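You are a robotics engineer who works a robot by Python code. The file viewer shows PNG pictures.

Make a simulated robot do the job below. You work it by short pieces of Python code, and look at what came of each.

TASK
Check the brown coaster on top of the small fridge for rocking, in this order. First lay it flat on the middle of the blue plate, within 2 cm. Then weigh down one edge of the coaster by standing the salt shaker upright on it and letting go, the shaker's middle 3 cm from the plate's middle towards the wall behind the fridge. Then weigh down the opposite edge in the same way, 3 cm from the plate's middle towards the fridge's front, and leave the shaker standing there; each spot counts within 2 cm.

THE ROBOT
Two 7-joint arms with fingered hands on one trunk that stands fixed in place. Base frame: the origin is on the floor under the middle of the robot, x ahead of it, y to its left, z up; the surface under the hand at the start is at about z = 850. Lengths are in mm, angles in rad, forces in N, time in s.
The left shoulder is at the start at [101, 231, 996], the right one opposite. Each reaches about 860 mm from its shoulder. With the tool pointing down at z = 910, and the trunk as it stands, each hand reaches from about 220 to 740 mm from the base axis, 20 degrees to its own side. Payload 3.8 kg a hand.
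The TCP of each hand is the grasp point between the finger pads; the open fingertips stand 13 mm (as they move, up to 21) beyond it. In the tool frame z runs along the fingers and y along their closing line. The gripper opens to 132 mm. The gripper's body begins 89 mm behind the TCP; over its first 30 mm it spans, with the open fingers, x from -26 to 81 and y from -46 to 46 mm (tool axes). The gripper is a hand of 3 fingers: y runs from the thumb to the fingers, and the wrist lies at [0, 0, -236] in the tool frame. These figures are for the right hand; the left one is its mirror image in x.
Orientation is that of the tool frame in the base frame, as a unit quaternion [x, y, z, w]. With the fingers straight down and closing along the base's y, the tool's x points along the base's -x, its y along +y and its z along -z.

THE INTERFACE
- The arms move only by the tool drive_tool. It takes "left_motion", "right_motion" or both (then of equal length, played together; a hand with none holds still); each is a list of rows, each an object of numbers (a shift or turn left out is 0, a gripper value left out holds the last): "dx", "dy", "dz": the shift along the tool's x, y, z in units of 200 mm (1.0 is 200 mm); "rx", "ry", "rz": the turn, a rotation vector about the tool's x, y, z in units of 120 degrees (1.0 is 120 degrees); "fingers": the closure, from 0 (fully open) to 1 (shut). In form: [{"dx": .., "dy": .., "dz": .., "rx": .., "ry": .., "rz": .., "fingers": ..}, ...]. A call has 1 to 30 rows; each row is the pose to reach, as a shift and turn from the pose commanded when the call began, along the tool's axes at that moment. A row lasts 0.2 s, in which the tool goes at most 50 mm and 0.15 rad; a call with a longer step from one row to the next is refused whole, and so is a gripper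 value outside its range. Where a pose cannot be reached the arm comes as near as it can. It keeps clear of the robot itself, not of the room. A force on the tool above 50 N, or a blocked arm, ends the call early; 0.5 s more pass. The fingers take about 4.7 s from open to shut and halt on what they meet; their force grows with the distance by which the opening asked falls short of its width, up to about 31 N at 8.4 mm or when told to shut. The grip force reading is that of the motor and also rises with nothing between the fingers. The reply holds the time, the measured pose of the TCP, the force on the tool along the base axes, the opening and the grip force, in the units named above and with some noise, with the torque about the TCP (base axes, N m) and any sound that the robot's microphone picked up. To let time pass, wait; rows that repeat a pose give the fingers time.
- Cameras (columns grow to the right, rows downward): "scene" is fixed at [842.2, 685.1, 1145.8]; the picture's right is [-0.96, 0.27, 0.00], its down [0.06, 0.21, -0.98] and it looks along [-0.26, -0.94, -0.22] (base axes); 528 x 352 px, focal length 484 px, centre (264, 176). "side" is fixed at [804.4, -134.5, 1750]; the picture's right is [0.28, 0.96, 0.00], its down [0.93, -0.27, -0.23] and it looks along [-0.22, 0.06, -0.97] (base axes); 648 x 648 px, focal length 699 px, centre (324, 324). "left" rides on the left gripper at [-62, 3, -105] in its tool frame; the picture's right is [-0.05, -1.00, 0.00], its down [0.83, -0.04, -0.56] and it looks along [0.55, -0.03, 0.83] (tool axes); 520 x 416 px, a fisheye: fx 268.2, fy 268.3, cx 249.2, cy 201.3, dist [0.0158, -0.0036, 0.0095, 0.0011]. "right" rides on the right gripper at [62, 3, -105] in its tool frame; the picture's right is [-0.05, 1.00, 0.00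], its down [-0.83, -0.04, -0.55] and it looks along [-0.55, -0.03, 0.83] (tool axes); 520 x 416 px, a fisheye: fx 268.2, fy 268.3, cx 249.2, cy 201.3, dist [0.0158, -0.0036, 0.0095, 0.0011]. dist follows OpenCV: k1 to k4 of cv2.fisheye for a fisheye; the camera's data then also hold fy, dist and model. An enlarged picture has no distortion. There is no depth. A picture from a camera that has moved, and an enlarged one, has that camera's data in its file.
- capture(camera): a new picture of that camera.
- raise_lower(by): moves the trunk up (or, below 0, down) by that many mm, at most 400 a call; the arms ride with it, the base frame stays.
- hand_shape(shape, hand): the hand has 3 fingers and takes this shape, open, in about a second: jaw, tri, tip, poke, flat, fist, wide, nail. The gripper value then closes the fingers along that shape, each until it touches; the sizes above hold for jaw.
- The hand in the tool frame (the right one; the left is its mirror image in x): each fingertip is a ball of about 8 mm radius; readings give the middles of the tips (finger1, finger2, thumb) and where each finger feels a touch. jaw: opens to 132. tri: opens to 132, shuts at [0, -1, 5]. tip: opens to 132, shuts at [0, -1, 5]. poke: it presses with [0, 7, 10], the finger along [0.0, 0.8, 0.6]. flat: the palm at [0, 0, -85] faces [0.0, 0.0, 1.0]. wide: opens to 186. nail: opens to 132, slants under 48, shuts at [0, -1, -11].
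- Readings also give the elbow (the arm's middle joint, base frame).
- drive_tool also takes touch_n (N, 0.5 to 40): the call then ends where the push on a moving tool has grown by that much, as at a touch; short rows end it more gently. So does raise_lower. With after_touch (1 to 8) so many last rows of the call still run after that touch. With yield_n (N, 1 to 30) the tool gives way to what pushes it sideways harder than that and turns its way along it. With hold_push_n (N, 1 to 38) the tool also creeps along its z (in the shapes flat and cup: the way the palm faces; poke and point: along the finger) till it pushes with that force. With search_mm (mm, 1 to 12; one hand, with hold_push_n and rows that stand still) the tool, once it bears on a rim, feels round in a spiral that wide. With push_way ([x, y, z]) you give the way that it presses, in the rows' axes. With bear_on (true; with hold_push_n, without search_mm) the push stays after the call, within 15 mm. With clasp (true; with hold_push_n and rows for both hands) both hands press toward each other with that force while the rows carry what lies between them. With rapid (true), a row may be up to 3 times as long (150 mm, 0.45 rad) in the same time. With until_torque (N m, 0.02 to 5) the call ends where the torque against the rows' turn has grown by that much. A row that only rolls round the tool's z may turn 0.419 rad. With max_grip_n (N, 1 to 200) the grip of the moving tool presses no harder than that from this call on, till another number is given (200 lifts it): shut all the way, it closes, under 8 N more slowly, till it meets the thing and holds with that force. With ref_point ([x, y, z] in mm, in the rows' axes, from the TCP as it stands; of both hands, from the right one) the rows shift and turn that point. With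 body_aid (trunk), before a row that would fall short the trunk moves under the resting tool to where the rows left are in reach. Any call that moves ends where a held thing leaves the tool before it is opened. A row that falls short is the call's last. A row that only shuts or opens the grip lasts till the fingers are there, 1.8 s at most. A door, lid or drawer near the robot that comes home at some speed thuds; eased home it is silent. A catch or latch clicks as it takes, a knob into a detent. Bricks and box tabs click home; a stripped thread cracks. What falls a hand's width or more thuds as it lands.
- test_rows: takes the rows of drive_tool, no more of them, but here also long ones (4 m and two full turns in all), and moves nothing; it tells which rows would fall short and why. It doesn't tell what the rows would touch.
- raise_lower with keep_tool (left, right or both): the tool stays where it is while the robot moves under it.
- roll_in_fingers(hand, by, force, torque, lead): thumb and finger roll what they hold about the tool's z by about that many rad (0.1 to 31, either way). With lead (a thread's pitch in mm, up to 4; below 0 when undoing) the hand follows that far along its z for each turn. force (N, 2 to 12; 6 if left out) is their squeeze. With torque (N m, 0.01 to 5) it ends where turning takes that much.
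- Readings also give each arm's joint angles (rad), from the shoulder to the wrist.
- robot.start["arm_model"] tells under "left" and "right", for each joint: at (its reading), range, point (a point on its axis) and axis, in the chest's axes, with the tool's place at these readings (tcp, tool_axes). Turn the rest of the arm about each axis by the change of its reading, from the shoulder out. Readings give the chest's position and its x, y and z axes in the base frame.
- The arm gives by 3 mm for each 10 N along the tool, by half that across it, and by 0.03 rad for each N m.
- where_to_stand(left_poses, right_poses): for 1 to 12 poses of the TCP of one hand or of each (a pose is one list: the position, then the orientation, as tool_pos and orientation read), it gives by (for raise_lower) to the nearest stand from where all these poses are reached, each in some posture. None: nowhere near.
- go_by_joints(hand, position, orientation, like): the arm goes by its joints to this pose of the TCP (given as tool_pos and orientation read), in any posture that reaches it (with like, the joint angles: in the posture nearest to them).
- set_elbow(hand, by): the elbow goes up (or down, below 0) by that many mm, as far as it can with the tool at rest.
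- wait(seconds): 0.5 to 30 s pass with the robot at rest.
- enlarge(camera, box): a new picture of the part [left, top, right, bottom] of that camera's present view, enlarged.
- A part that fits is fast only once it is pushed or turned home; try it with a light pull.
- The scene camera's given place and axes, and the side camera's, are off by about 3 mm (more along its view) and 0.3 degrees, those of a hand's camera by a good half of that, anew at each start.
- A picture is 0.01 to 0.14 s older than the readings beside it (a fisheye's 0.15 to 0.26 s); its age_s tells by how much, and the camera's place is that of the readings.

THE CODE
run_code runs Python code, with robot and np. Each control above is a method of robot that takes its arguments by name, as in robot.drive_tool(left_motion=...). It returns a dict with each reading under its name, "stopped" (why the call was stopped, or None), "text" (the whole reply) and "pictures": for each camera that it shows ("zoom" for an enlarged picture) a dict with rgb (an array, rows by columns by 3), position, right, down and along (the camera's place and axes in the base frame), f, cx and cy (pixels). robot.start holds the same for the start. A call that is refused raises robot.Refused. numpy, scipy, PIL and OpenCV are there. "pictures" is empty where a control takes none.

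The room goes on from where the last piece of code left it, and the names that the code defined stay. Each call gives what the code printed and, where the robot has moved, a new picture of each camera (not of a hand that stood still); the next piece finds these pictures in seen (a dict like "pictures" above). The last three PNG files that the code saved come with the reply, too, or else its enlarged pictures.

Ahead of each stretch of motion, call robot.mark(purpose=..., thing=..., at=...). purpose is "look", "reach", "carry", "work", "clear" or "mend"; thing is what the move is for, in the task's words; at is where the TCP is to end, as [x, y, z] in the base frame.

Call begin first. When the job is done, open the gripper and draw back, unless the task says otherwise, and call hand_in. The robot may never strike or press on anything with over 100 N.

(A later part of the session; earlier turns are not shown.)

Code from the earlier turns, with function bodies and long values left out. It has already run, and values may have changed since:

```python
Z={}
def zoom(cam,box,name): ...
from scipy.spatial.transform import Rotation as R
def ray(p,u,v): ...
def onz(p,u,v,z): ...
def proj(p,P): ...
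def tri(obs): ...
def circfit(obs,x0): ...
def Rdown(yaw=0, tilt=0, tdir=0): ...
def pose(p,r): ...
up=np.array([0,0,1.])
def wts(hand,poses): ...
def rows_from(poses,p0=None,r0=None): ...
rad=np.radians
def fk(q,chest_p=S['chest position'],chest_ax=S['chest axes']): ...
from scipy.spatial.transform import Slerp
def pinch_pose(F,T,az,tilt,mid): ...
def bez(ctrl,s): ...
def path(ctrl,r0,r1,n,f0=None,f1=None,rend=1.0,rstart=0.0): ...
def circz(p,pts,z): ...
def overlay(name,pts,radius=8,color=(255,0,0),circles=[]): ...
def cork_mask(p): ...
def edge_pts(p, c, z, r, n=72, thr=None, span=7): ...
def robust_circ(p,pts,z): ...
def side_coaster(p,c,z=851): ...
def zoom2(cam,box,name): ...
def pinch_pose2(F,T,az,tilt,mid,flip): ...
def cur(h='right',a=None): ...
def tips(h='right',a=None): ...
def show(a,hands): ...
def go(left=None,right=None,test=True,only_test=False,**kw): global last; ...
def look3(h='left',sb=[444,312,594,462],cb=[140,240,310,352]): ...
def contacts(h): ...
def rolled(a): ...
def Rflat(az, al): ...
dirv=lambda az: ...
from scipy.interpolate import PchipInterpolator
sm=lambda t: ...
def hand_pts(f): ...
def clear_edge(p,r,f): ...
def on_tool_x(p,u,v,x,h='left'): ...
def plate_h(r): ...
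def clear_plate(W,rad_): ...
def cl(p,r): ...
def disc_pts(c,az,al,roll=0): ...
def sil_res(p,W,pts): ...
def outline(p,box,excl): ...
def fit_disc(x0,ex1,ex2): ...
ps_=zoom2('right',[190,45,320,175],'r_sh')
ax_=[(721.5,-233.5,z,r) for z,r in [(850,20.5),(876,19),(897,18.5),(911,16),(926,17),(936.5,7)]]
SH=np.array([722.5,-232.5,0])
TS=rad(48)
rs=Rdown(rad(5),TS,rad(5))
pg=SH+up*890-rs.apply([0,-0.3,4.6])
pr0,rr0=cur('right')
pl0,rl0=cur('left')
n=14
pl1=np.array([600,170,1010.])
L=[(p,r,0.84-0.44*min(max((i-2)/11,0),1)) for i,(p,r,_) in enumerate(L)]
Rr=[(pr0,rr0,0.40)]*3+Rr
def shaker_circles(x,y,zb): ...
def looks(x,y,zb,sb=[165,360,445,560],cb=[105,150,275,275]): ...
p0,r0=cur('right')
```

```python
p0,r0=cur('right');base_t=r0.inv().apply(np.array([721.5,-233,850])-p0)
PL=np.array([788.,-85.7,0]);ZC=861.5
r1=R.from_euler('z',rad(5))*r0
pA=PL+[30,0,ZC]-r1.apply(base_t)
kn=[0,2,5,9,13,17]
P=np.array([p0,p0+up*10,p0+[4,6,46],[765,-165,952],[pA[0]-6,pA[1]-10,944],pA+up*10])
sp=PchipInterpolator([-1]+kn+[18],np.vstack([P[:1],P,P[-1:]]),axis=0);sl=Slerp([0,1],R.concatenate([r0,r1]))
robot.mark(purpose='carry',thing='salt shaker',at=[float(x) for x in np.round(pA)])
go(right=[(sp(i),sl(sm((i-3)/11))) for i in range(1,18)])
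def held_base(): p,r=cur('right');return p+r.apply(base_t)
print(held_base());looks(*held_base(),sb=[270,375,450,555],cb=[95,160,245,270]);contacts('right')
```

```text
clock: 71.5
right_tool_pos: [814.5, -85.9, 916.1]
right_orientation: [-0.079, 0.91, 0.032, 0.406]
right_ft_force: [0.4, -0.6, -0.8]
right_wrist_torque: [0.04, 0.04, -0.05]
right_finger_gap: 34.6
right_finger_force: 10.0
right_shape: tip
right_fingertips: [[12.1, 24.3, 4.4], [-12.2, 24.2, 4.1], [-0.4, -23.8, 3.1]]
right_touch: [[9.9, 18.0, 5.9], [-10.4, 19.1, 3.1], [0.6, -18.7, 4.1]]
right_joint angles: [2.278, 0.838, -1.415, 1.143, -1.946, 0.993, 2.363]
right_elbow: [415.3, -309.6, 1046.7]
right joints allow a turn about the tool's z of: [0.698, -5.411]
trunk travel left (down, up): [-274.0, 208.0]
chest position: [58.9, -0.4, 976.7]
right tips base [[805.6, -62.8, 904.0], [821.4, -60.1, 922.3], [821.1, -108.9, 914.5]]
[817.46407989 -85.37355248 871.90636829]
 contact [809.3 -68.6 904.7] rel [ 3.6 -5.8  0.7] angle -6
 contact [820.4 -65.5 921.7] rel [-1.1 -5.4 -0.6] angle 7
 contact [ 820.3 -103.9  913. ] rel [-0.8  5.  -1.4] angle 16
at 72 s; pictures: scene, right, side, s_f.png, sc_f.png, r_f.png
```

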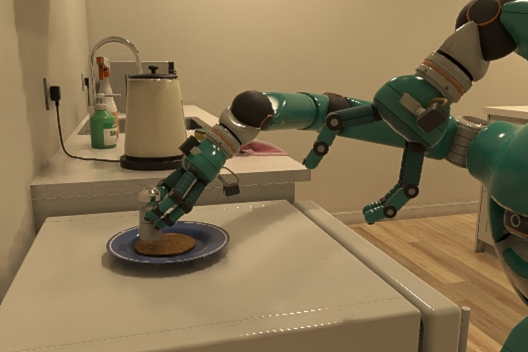

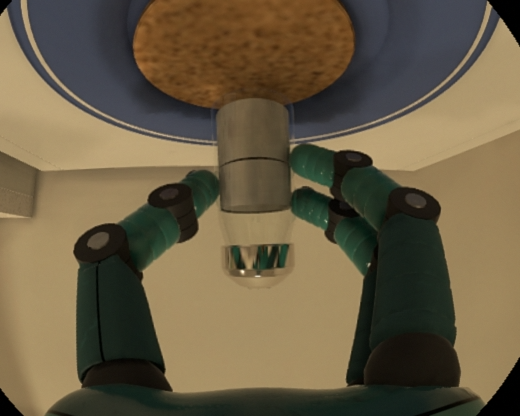

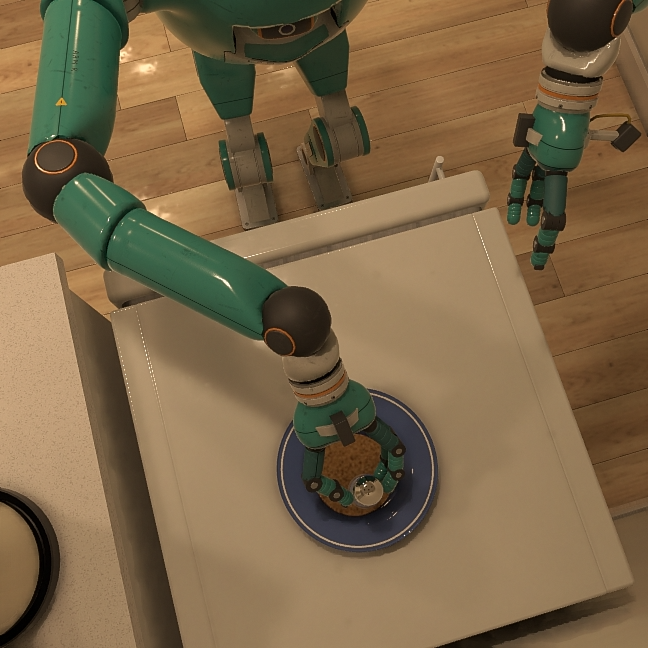

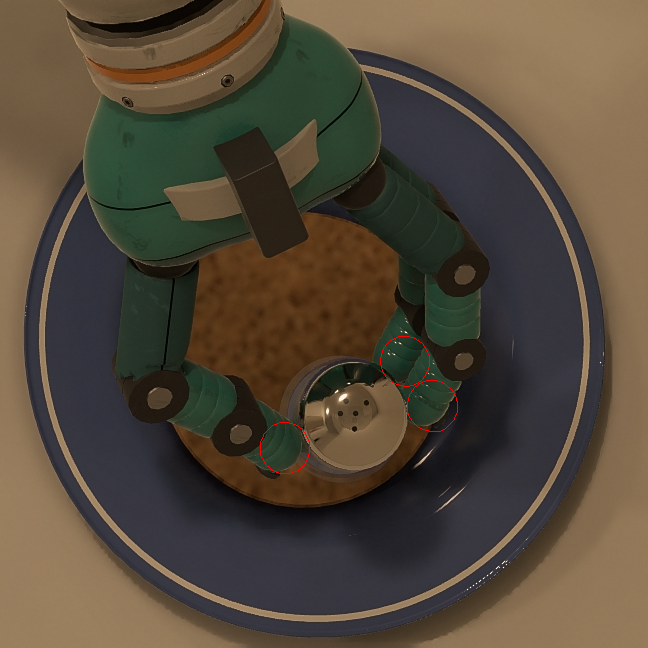

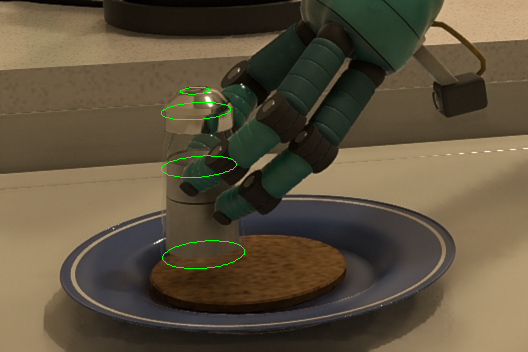

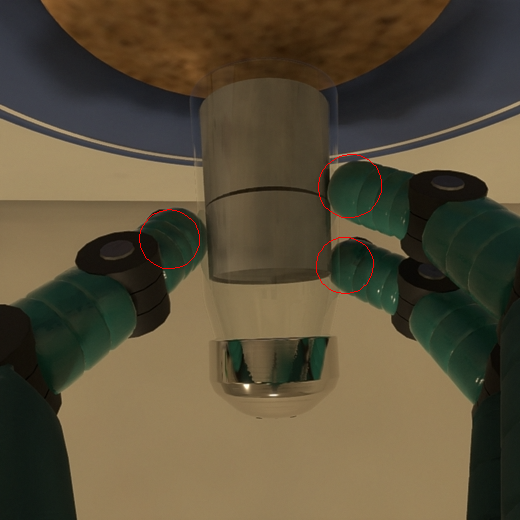

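```python
p0,r0=cur('right')
ps=[(np.array([pA[0],pA[1],p0[2]-d]),r0) for d in [2.5,5.5,7.8,9.2,10.2,11.1,12,12.9,13.8,14.7,15.6]]
a=go(right=ps,touch_n=2.5);print(held_base())
if a['stopped'] and abs(held_base()[2]-ZC)<2.5:
    p0,r0=cur('right');baseA=held_base()
    robot.mark(purpose='clear',thing='salt shaker',at=[float(x) for x in np.round(p0)])
    go(right=[(p0,r0,0.68),(p0,r0,0.45)],test=False)
    last=robot.wait(seconds=1.5);show(last,['right'])
looks(*held_base(),sb=[270,375,450,555],cb=[95,160,245,270]);contacts('right')
```

```text
clock: 73.8
right_tool_pos: [814.3, -84.9, 905.9]
right_orientation: [-0.079, 0.91, 0.033, 0.406]
right_ft_force: [0.1, -0.9, 1.0]
right_wrist_torque: [0.0, -0.01, 0.0]
right_finger_gap: 34.6
right_finger_force: 9.8
right_shape: tip
right_fingertips: [[12.1, 24.3, 4.4], [-12.2, 24.2, 4.1], [-0.4, -23.8, 3.1]]
right_touch: [[10.4, 18.8, 5.9], [-9.8, 18.7, 3.4], [-0.3, -18.2, 3.9]]
right_joint angles: [2.26, 0.836, -1.417, 1.148, -1.96, 0.979, 2.375]
right_elbow: [416.9, -310.5, 1041.7]
right joints allow a turn about the tool's z of: [0.698, -5.411]
trunk travel left (down, up): [-273.0, 209.0]
chest position: [58.7, -0.4, 976.7]
stopped in row 9 (right hand): the force on the tool changed by as much as was asked; the commanded pose now lies on the row's line, as far along as the tool got
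right tips base [[805.4, -61.8, 893.9], [821.2, -59.1, 912.1], [820.9, -107.9, 904.2]]
[817.25663797 -84.29073607 861.70693392]
clock: 75.6
right_tool_pos: [814.4, -84.9, 905.7]
right_orientation: [-0.079, 0.91, 0.032, 0.406]
right_ft_force: [0.2, 0.7, 0.7]
right_mean force: [0.08, -0.03, 0.36]
right_wrist_torque: [0.01, 0.02, 0.01]
right_finger_gap: 71.4
right_finger_force: 0.1
right_shape: tip
right_fingertips: [[12.0, 44.2, 5.4], [-12.4, 44.1, 4.6], [0.2, -45.1, 4.0]]
right_joint angles: [2.26, 0.836, -1.417, 1.15, -1.962, 0.979, 2.375]
right_elbow: [416.9, -310.5, 1041.7]
right joints allow a turn about the tool's z of: [0.698, -5.411]
trunk travel left (down, up): [-273.0, 209.0]
chest position: [58.8, -0.4, 976.7]
right tips base [[803.0, -42.1, 892.9], [818.4, -39.4, 911.6], [824.9, -128.9, 903.1]]
clock: 77.1
right_tool_pos: [814.4, -84.9, 905.7]
right_orientation: [-0.079, 0.91, 0.032, 0.406]
right_ft_force: [0.0, -1.1, 0.5]
right_mean force: [0.09, 0.15, -0.11]
right_wrist_torque: [-0.02, -0.01, 0.0]
right_finger_gap: 71.4
right_finger_force: 0.1
right_shape: tip
right_fingertips: [[12.0, 44.2, 5.4], [-12.4, 44.1, 4.6], [0.2, -45.1, 4.0]]
right_joint angles: [2.26, 0.836, -1.417, 1.15, -1.962, 0.979, 2.375]
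right_elbow: [416.9, -310.5, 1041.7]
trunk travel left (down, up): [-273.0, 209.0]
chest position: [58.8, -0.4, 976.7]
right tips base [[803.0, -42.1, 892.9], [818.4, -39.4, 911.6], [824.9, -128.9, 903.1]]
at 77 s; pictures: scene, right, side, s_f.png, sc_f.png, r_f.png
```

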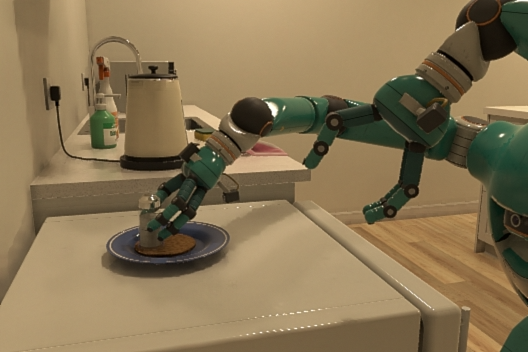

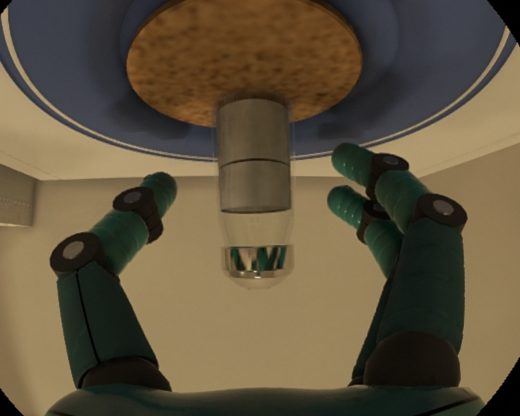

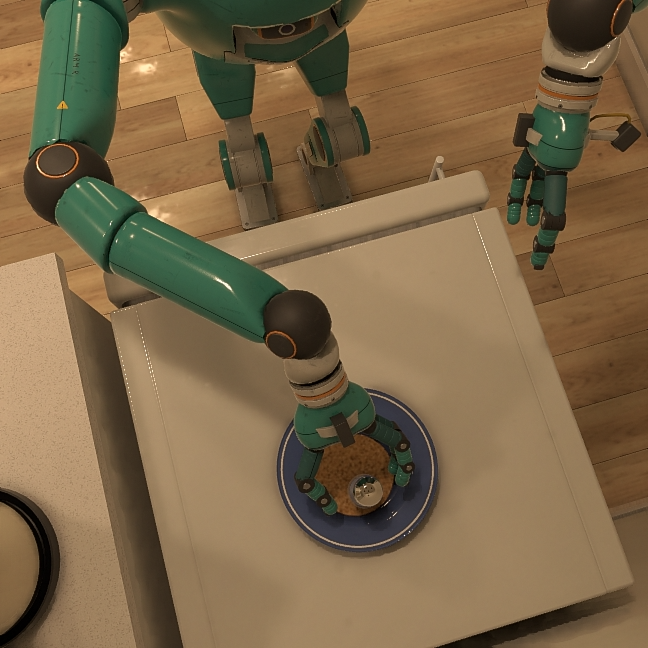

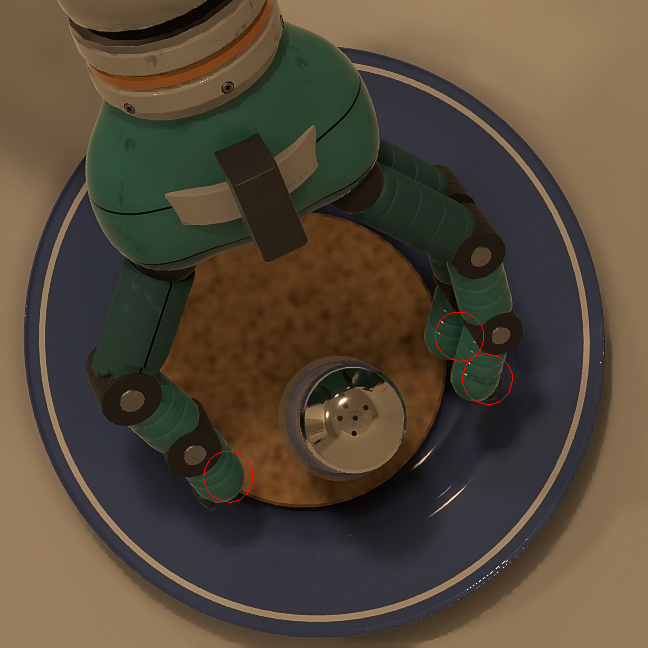

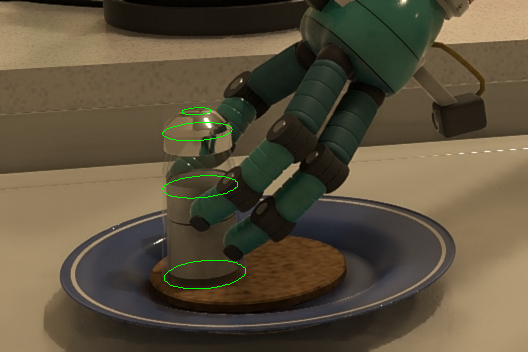

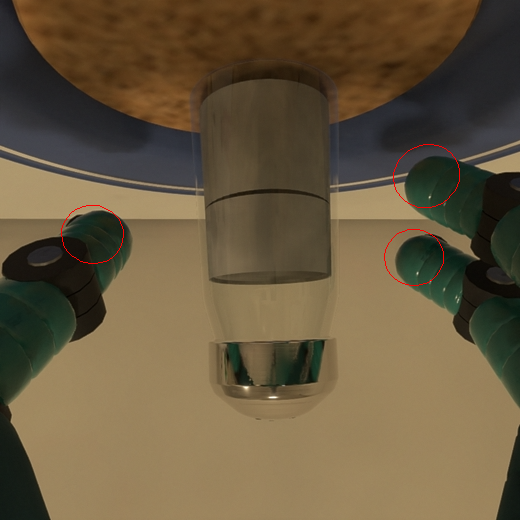

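```python
X,e=tri([(Z['s_f'],354,418),(Z['sc_f'],198,110)]);print('top',X,e,'from plate middle',X[:2]-[787.5,-86.8])
ZA=dict(Z)
if np.hypot(*(X[:2]-[817.5,-86.8]))<8:
    p0,r0=cur('right')
    robot.mark(purpose='reach',thing='salt shaker',at=[float(x) for x in np.round(p0)])
    a=go(right=[(p0,r0,0.85)]*2,max_grip_n=10,test=False)
    if a['right_finger_force']>7 and 30<a['right_finger_gap']<40 and all(t is not None for t in a['right_touch']):
        p0,r0=cur('right');pB=PL+[-29,-0.5,ZC]-r0.apply(base_t)
        robot.mark(purpose='carry',thing='salt shaker',at=[float(x) for x in np.round(pB)])
        go(right=path([p0,p0+up*28,pB+up*28,pB+up*8],r0,r0,10))
print(held_base());looks(*held_base(),sb=[270,375,450,555],cb=[95,160,245,270]);contacts('right')
```

```text
top [816.70131046 -86.70044872 946.21629401] [np.float64(0.9308119410099633), np.float64(0.9308119410100489)] from plate middle [29.20131046  0.09955128]
clock: 78.5
right_tool_pos: [814.4, -85.0, 905.5]
right_orientation: [-0.079, 0.91, 0.032, 0.406]
right_ft_force: [0.4, 0.6, 0.7]
right_mean force: [0.13, 0.24, 0.05]
right_wrist_torque: [-0.03, 0.03, -0.01]
right_finger_gap: 34.3
right_finger_force: 10.4
right_shape: tip
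right_fingertips: [[12.1, 23.5, 5.0], [-12.3, 23.6, 4.8], [0.1, -24.5, 3.5]]
right_touch: [[10.1, 19.0, 7.5], [-9.7, 18.2, 2.8], [-0.5, -18.5, 3.9]]
right_joint angles: [2.26, 0.836, -1.419, 1.148, -1.962, 0.979, 2.375]
right_elbow: [416.9, -310.5, 1041.7]
right joints allow a turn about the tool's z of: [0.698, -5.411]
trunk travel left (down, up): [-273.0, 209.0]
chest position: [58.8, -0.4, 976.7]
right tips base [[806.1, -62.7, 893.0], [822.0, -59.7, 911.3], [821.1, -108.7, 903.2]]
clock: 80.8
right_tool_pos: [756.8, -88.3, 913.4]
right_orientation: [-0.081, 0.911, 0.035, 0.404]
right_ft_force: [0.6, -0.1, -0.9]
right_wrist_torque: [0.02, 0.01, -0.01]
right_finger_gap: 34.5
right_finger_force: 9.4
right_shape: tip
right_fingertips: [[12.1, 23.5, 5.0], [-12.3, 23.6, 4.8], [0.1, -24.5, 3.5]]
right_touch: [[10.2, 18.1, 7.1], [-10.2, 18.1, 2.5], [0.2, -18.5, 4.1]]
right_joint angles: [2.267, 0.981, -1.401, 1.478, -2.025, 1.079, 2.553]
right_elbow: [399.8, -353.7, 1053.1]
right joints allow a turn about the tool's z of: [0.524, -5.76]
trunk travel left (down, up): [-273.0, 209.0]
chest position: [58.9, -0.4, 976.7]
right tips base [[748.3, -66.0, 901.0], [764.3, -63.0, 919.3], [763.6, -112.0, 911.0]]
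[759.54843371 -87.60362431 869.19478342]
 contact [752.1 -70.8 901. ] rel [ 3.7 -4.8  0. ] angle 0
 contact [762.2 -68.9 919.3] rel [-2.1 -6.  -0. ] angle 0
 contact [ 762.9 -106.   910.5] rel [-0.7  6.  -0.5] angle 5
at 81 s; pictures: scene, right, side, s_f.png, sc_f.png, r_f.png
```

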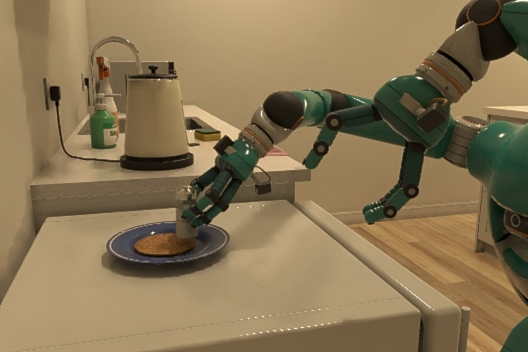

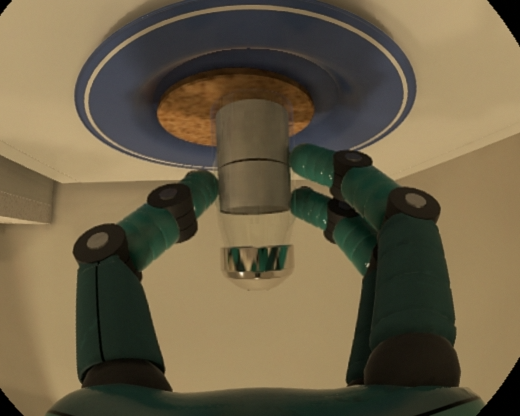

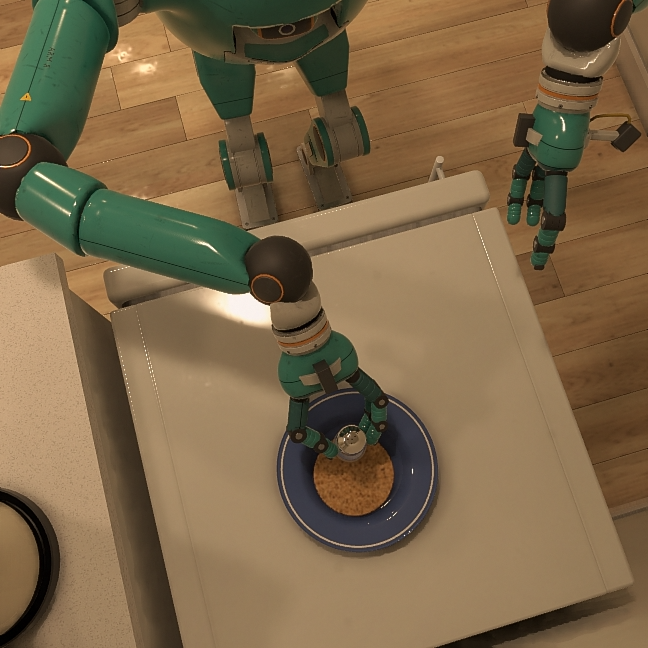

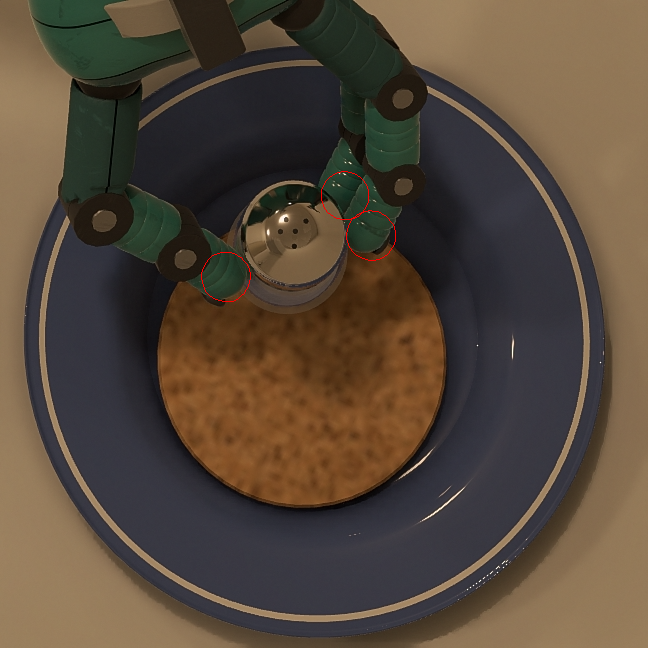

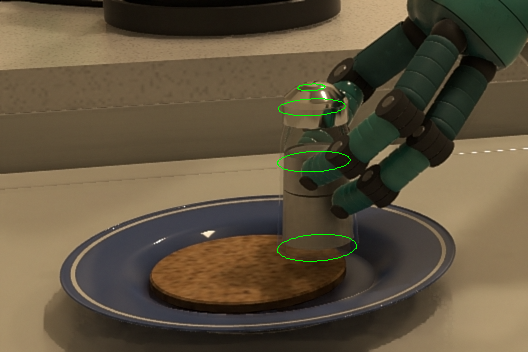

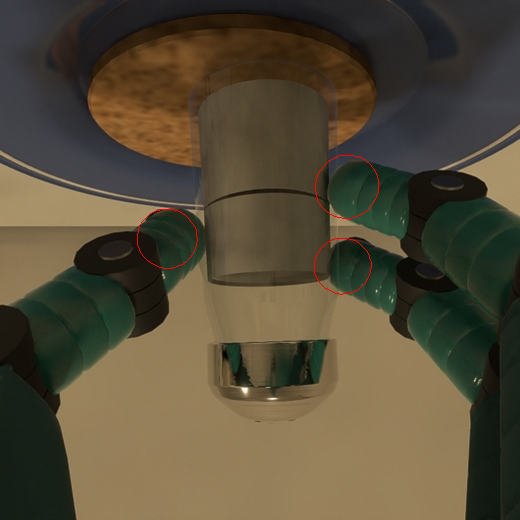

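```python
p0,r0=cur('right')
ps=[(p0-up*d,r0) for d in [2.3,4.6,6.2,7.3,8.3,9.2,10.1,11,11.9,12.8]]
a=go(right=ps,touch_n=2.5);print(held_base())
if a['stopped'] and abs(held_base()[2]-ZC)<2.5:
    p0,r0=cur('right');baseB=held_base()
    robot.mark(purpose='clear',thing='salt shaker',at=[620.,-180.,1010.])
    go(right=[(p0,r0,0.68),(p0,r0,0.50)],test=False)
looks(*held_base(),sb=[270,375,450,555],cb=[95,160,245,270]);contacts('right')
```

```text
clock: 83.2
right_tool_pos: [755.5, -88.5, 904.9]
right_orientation: [-0.082, 0.911, 0.035, 0.404]
right_ft_force: [1.1, 0.1, 1.5]
right_wrist_torque: [0.02, -0.02, 0.02]
right_finger_gap: 34.5
right_finger_force: 9.5
right_shape: tip
right_fingertips: [[12.1, 23.5, 5.0], [-12.3, 23.6, 4.8], [0.1, -24.5, 3.5]]
right_touch: [[10.2, 19.5, 6.6], [-9.9, 19.0, 3.2], [0.3, -18.7, 3.8]]
right_joint angles: [2.251, 0.981, -1.401, 1.485, -2.04, 1.072, 2.564]
right_elbow: [398.6, -355.2, 1049.2]
right joints allow a turn about the tool's z of: [0.524, -5.76]
trunk travel left (down, up): [-273.0, 209.0]
chest position: [58.7, -0.4, 976.7]
stopped in row 9 (right hand): the force on the tool changed by as much as was asked; the commanded pose now lies on the row's line, as far along as the tool got
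right tips base [[747.0, -66.2, 892.5], [762.9, -63.2, 910.7], [762.3, -112.2, 902.5]]
[758.25028538 -87.83430213 860.69442595]
clock: 84.9
right_tool_pos: [755.6, -88.5, 904.7]
right_orientation: [-0.082, 0.911, 0.035, 0.404]
right_ft_force: [0.3, -0.1, 0.4]
right_mean force: [0.17, -0.07, 0.07]
right_wrist_torque: [0.03, 0.0, 0.0]
right_finger_gap: 65.1
right_finger_force: 0.0
right_shape: tip
right_fingertips: [[11.4, 40.4, 5.0], [-12.0, 41.5, 6.2], [-0.3, -41.9, 3.9]]
right_joint angles: [2.251, 0.979, -1.401, 1.485, -2.04, 1.07, 2.566]
right_elbow: [398.6, -355.2, 1049.2]
right joints allow a turn about the tool's z of: [0.524, -5.76]
trunk travel left (down, up): [-273.0, 209.0]
chest position: [58.8, -0.4, 976.7]
right tips base [[744.5, -49.5, 892.8], [760.7, -45.4, 909.3], [766.1, -129.2, 902.4]]
at 85 s; pictures: scene, right, side, s_f.png, sc_f.png, r_f.png
```

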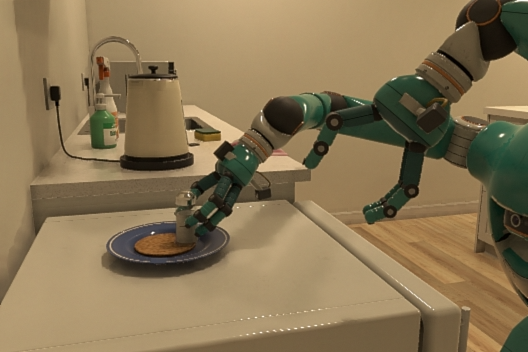

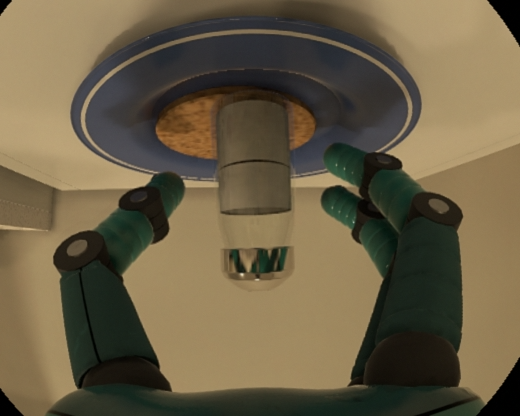

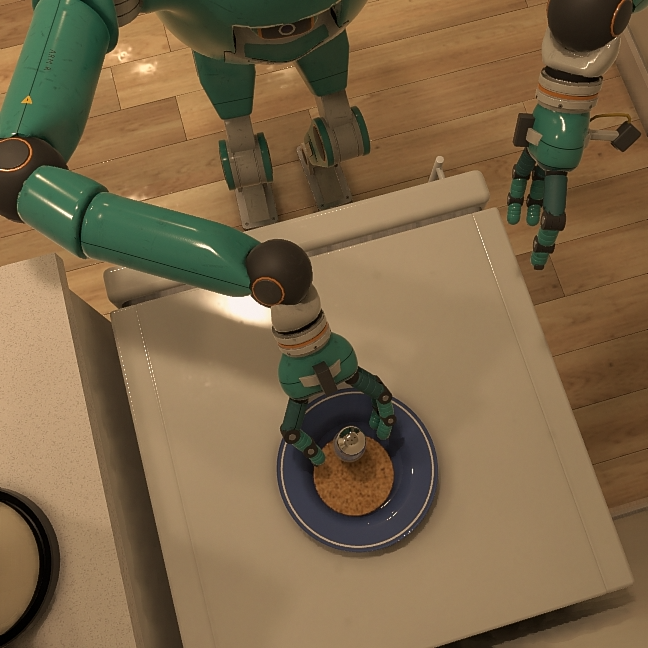

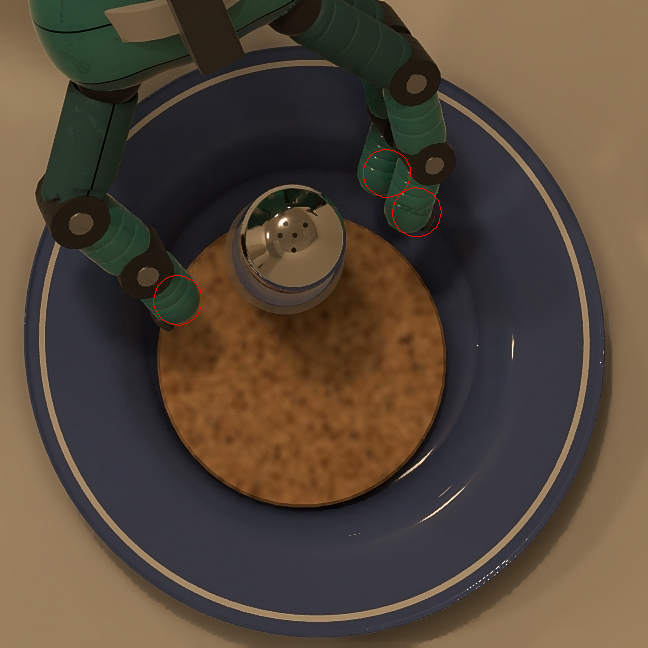

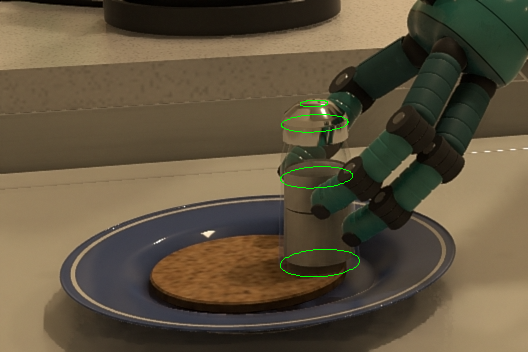

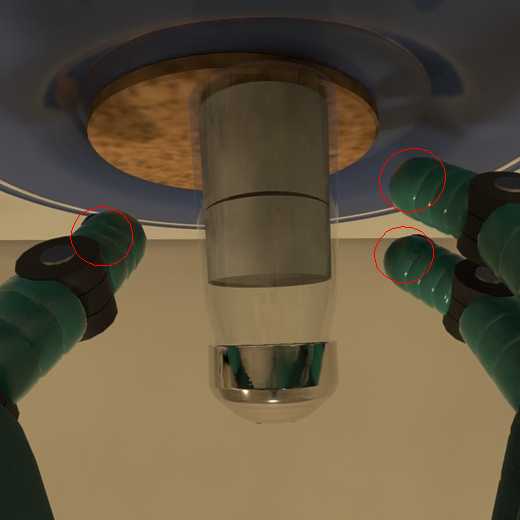

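```python
p0,r0=cur('right');p1=np.array([620.,-180,1010])
robot.mark(purpose='clear',thing='salt shaker',at=p1.tolist())
go(right=path([p0,p0-r0.apply([0,0,80]),p0-r0.apply([0,0,140]),p1],r0,r0,13,0.5,0.0))
zoom2('side',[265,378,450,563],'f_side');zoom2('scene',[95,170,245,280],'f_scene')
overlay('f_side',[],circles=[(787.8,-87.06,866.5,93.7),(757.5,-86.8,946,2),(794.7,-92.9,859.5,50)])
overlay('f_scene',[],circles=[(757.5,-86.8,859.3,20.5),(757.5,-86.8,946,7)])
```

```text
clock: 88.0
right_tool_pos: [620.2, -178.7, 1008.7]
right_orientation: [-0.081, 0.91, 0.035, 0.405]
right_ft_force: [-0.2, -0.9, -0.2]
right_wrist_torque: [-0.01, 0.0, 0.0]
right_finger_gap: 132.2
right_finger_force: 0.1
right_shape: tip
right_fingertips: [[11.8, 74.1, 4.9], [-11.9, 74.8, 7.2], [-0.2, -75.5, 5.0]]
right_joint angles: [2.375, 1.433, -1.248, 1.995, -1.822, 1.299, 2.571]
right_elbow: [307.6, -463.4, 1092.8]
right joints allow a turn about the tool's z of: [0.349, -5.585]
trunk travel left (down, up): [-273.0, 209.0]
chest position: [58.7, -0.1, 977.5]
right tips base [[603.0, -106.5, 996.5], [620.2, -102.7, 1012.6], [637.3, -252.4, 1005.6]]
at 88 s; pictures: scene, right, side, f_side.png, f_scene.png
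```

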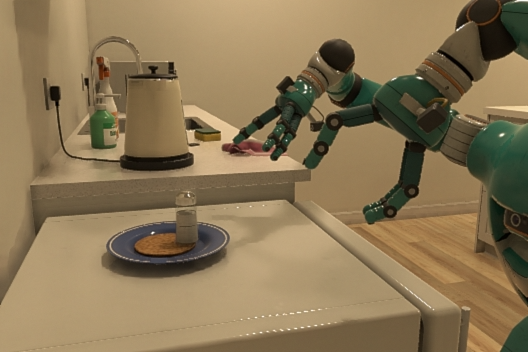

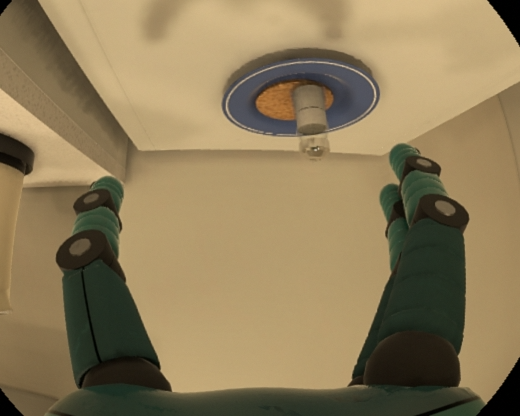

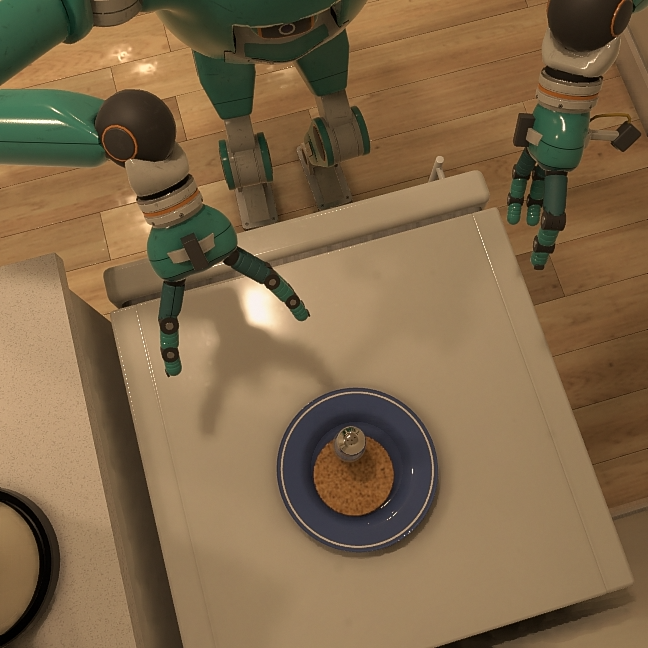

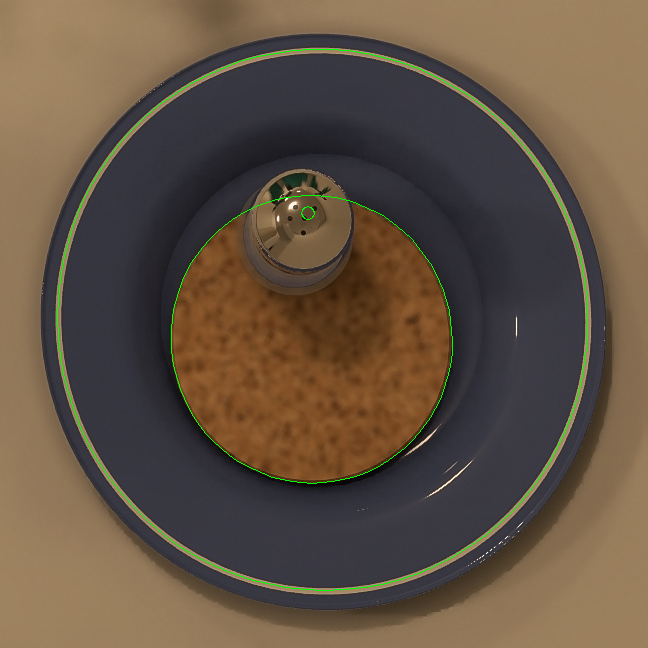

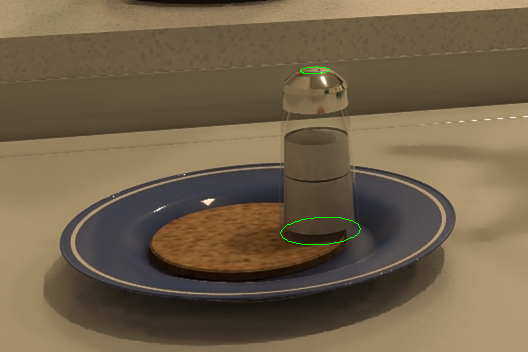

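Request:
hand_in()

```text
Handed in.
```

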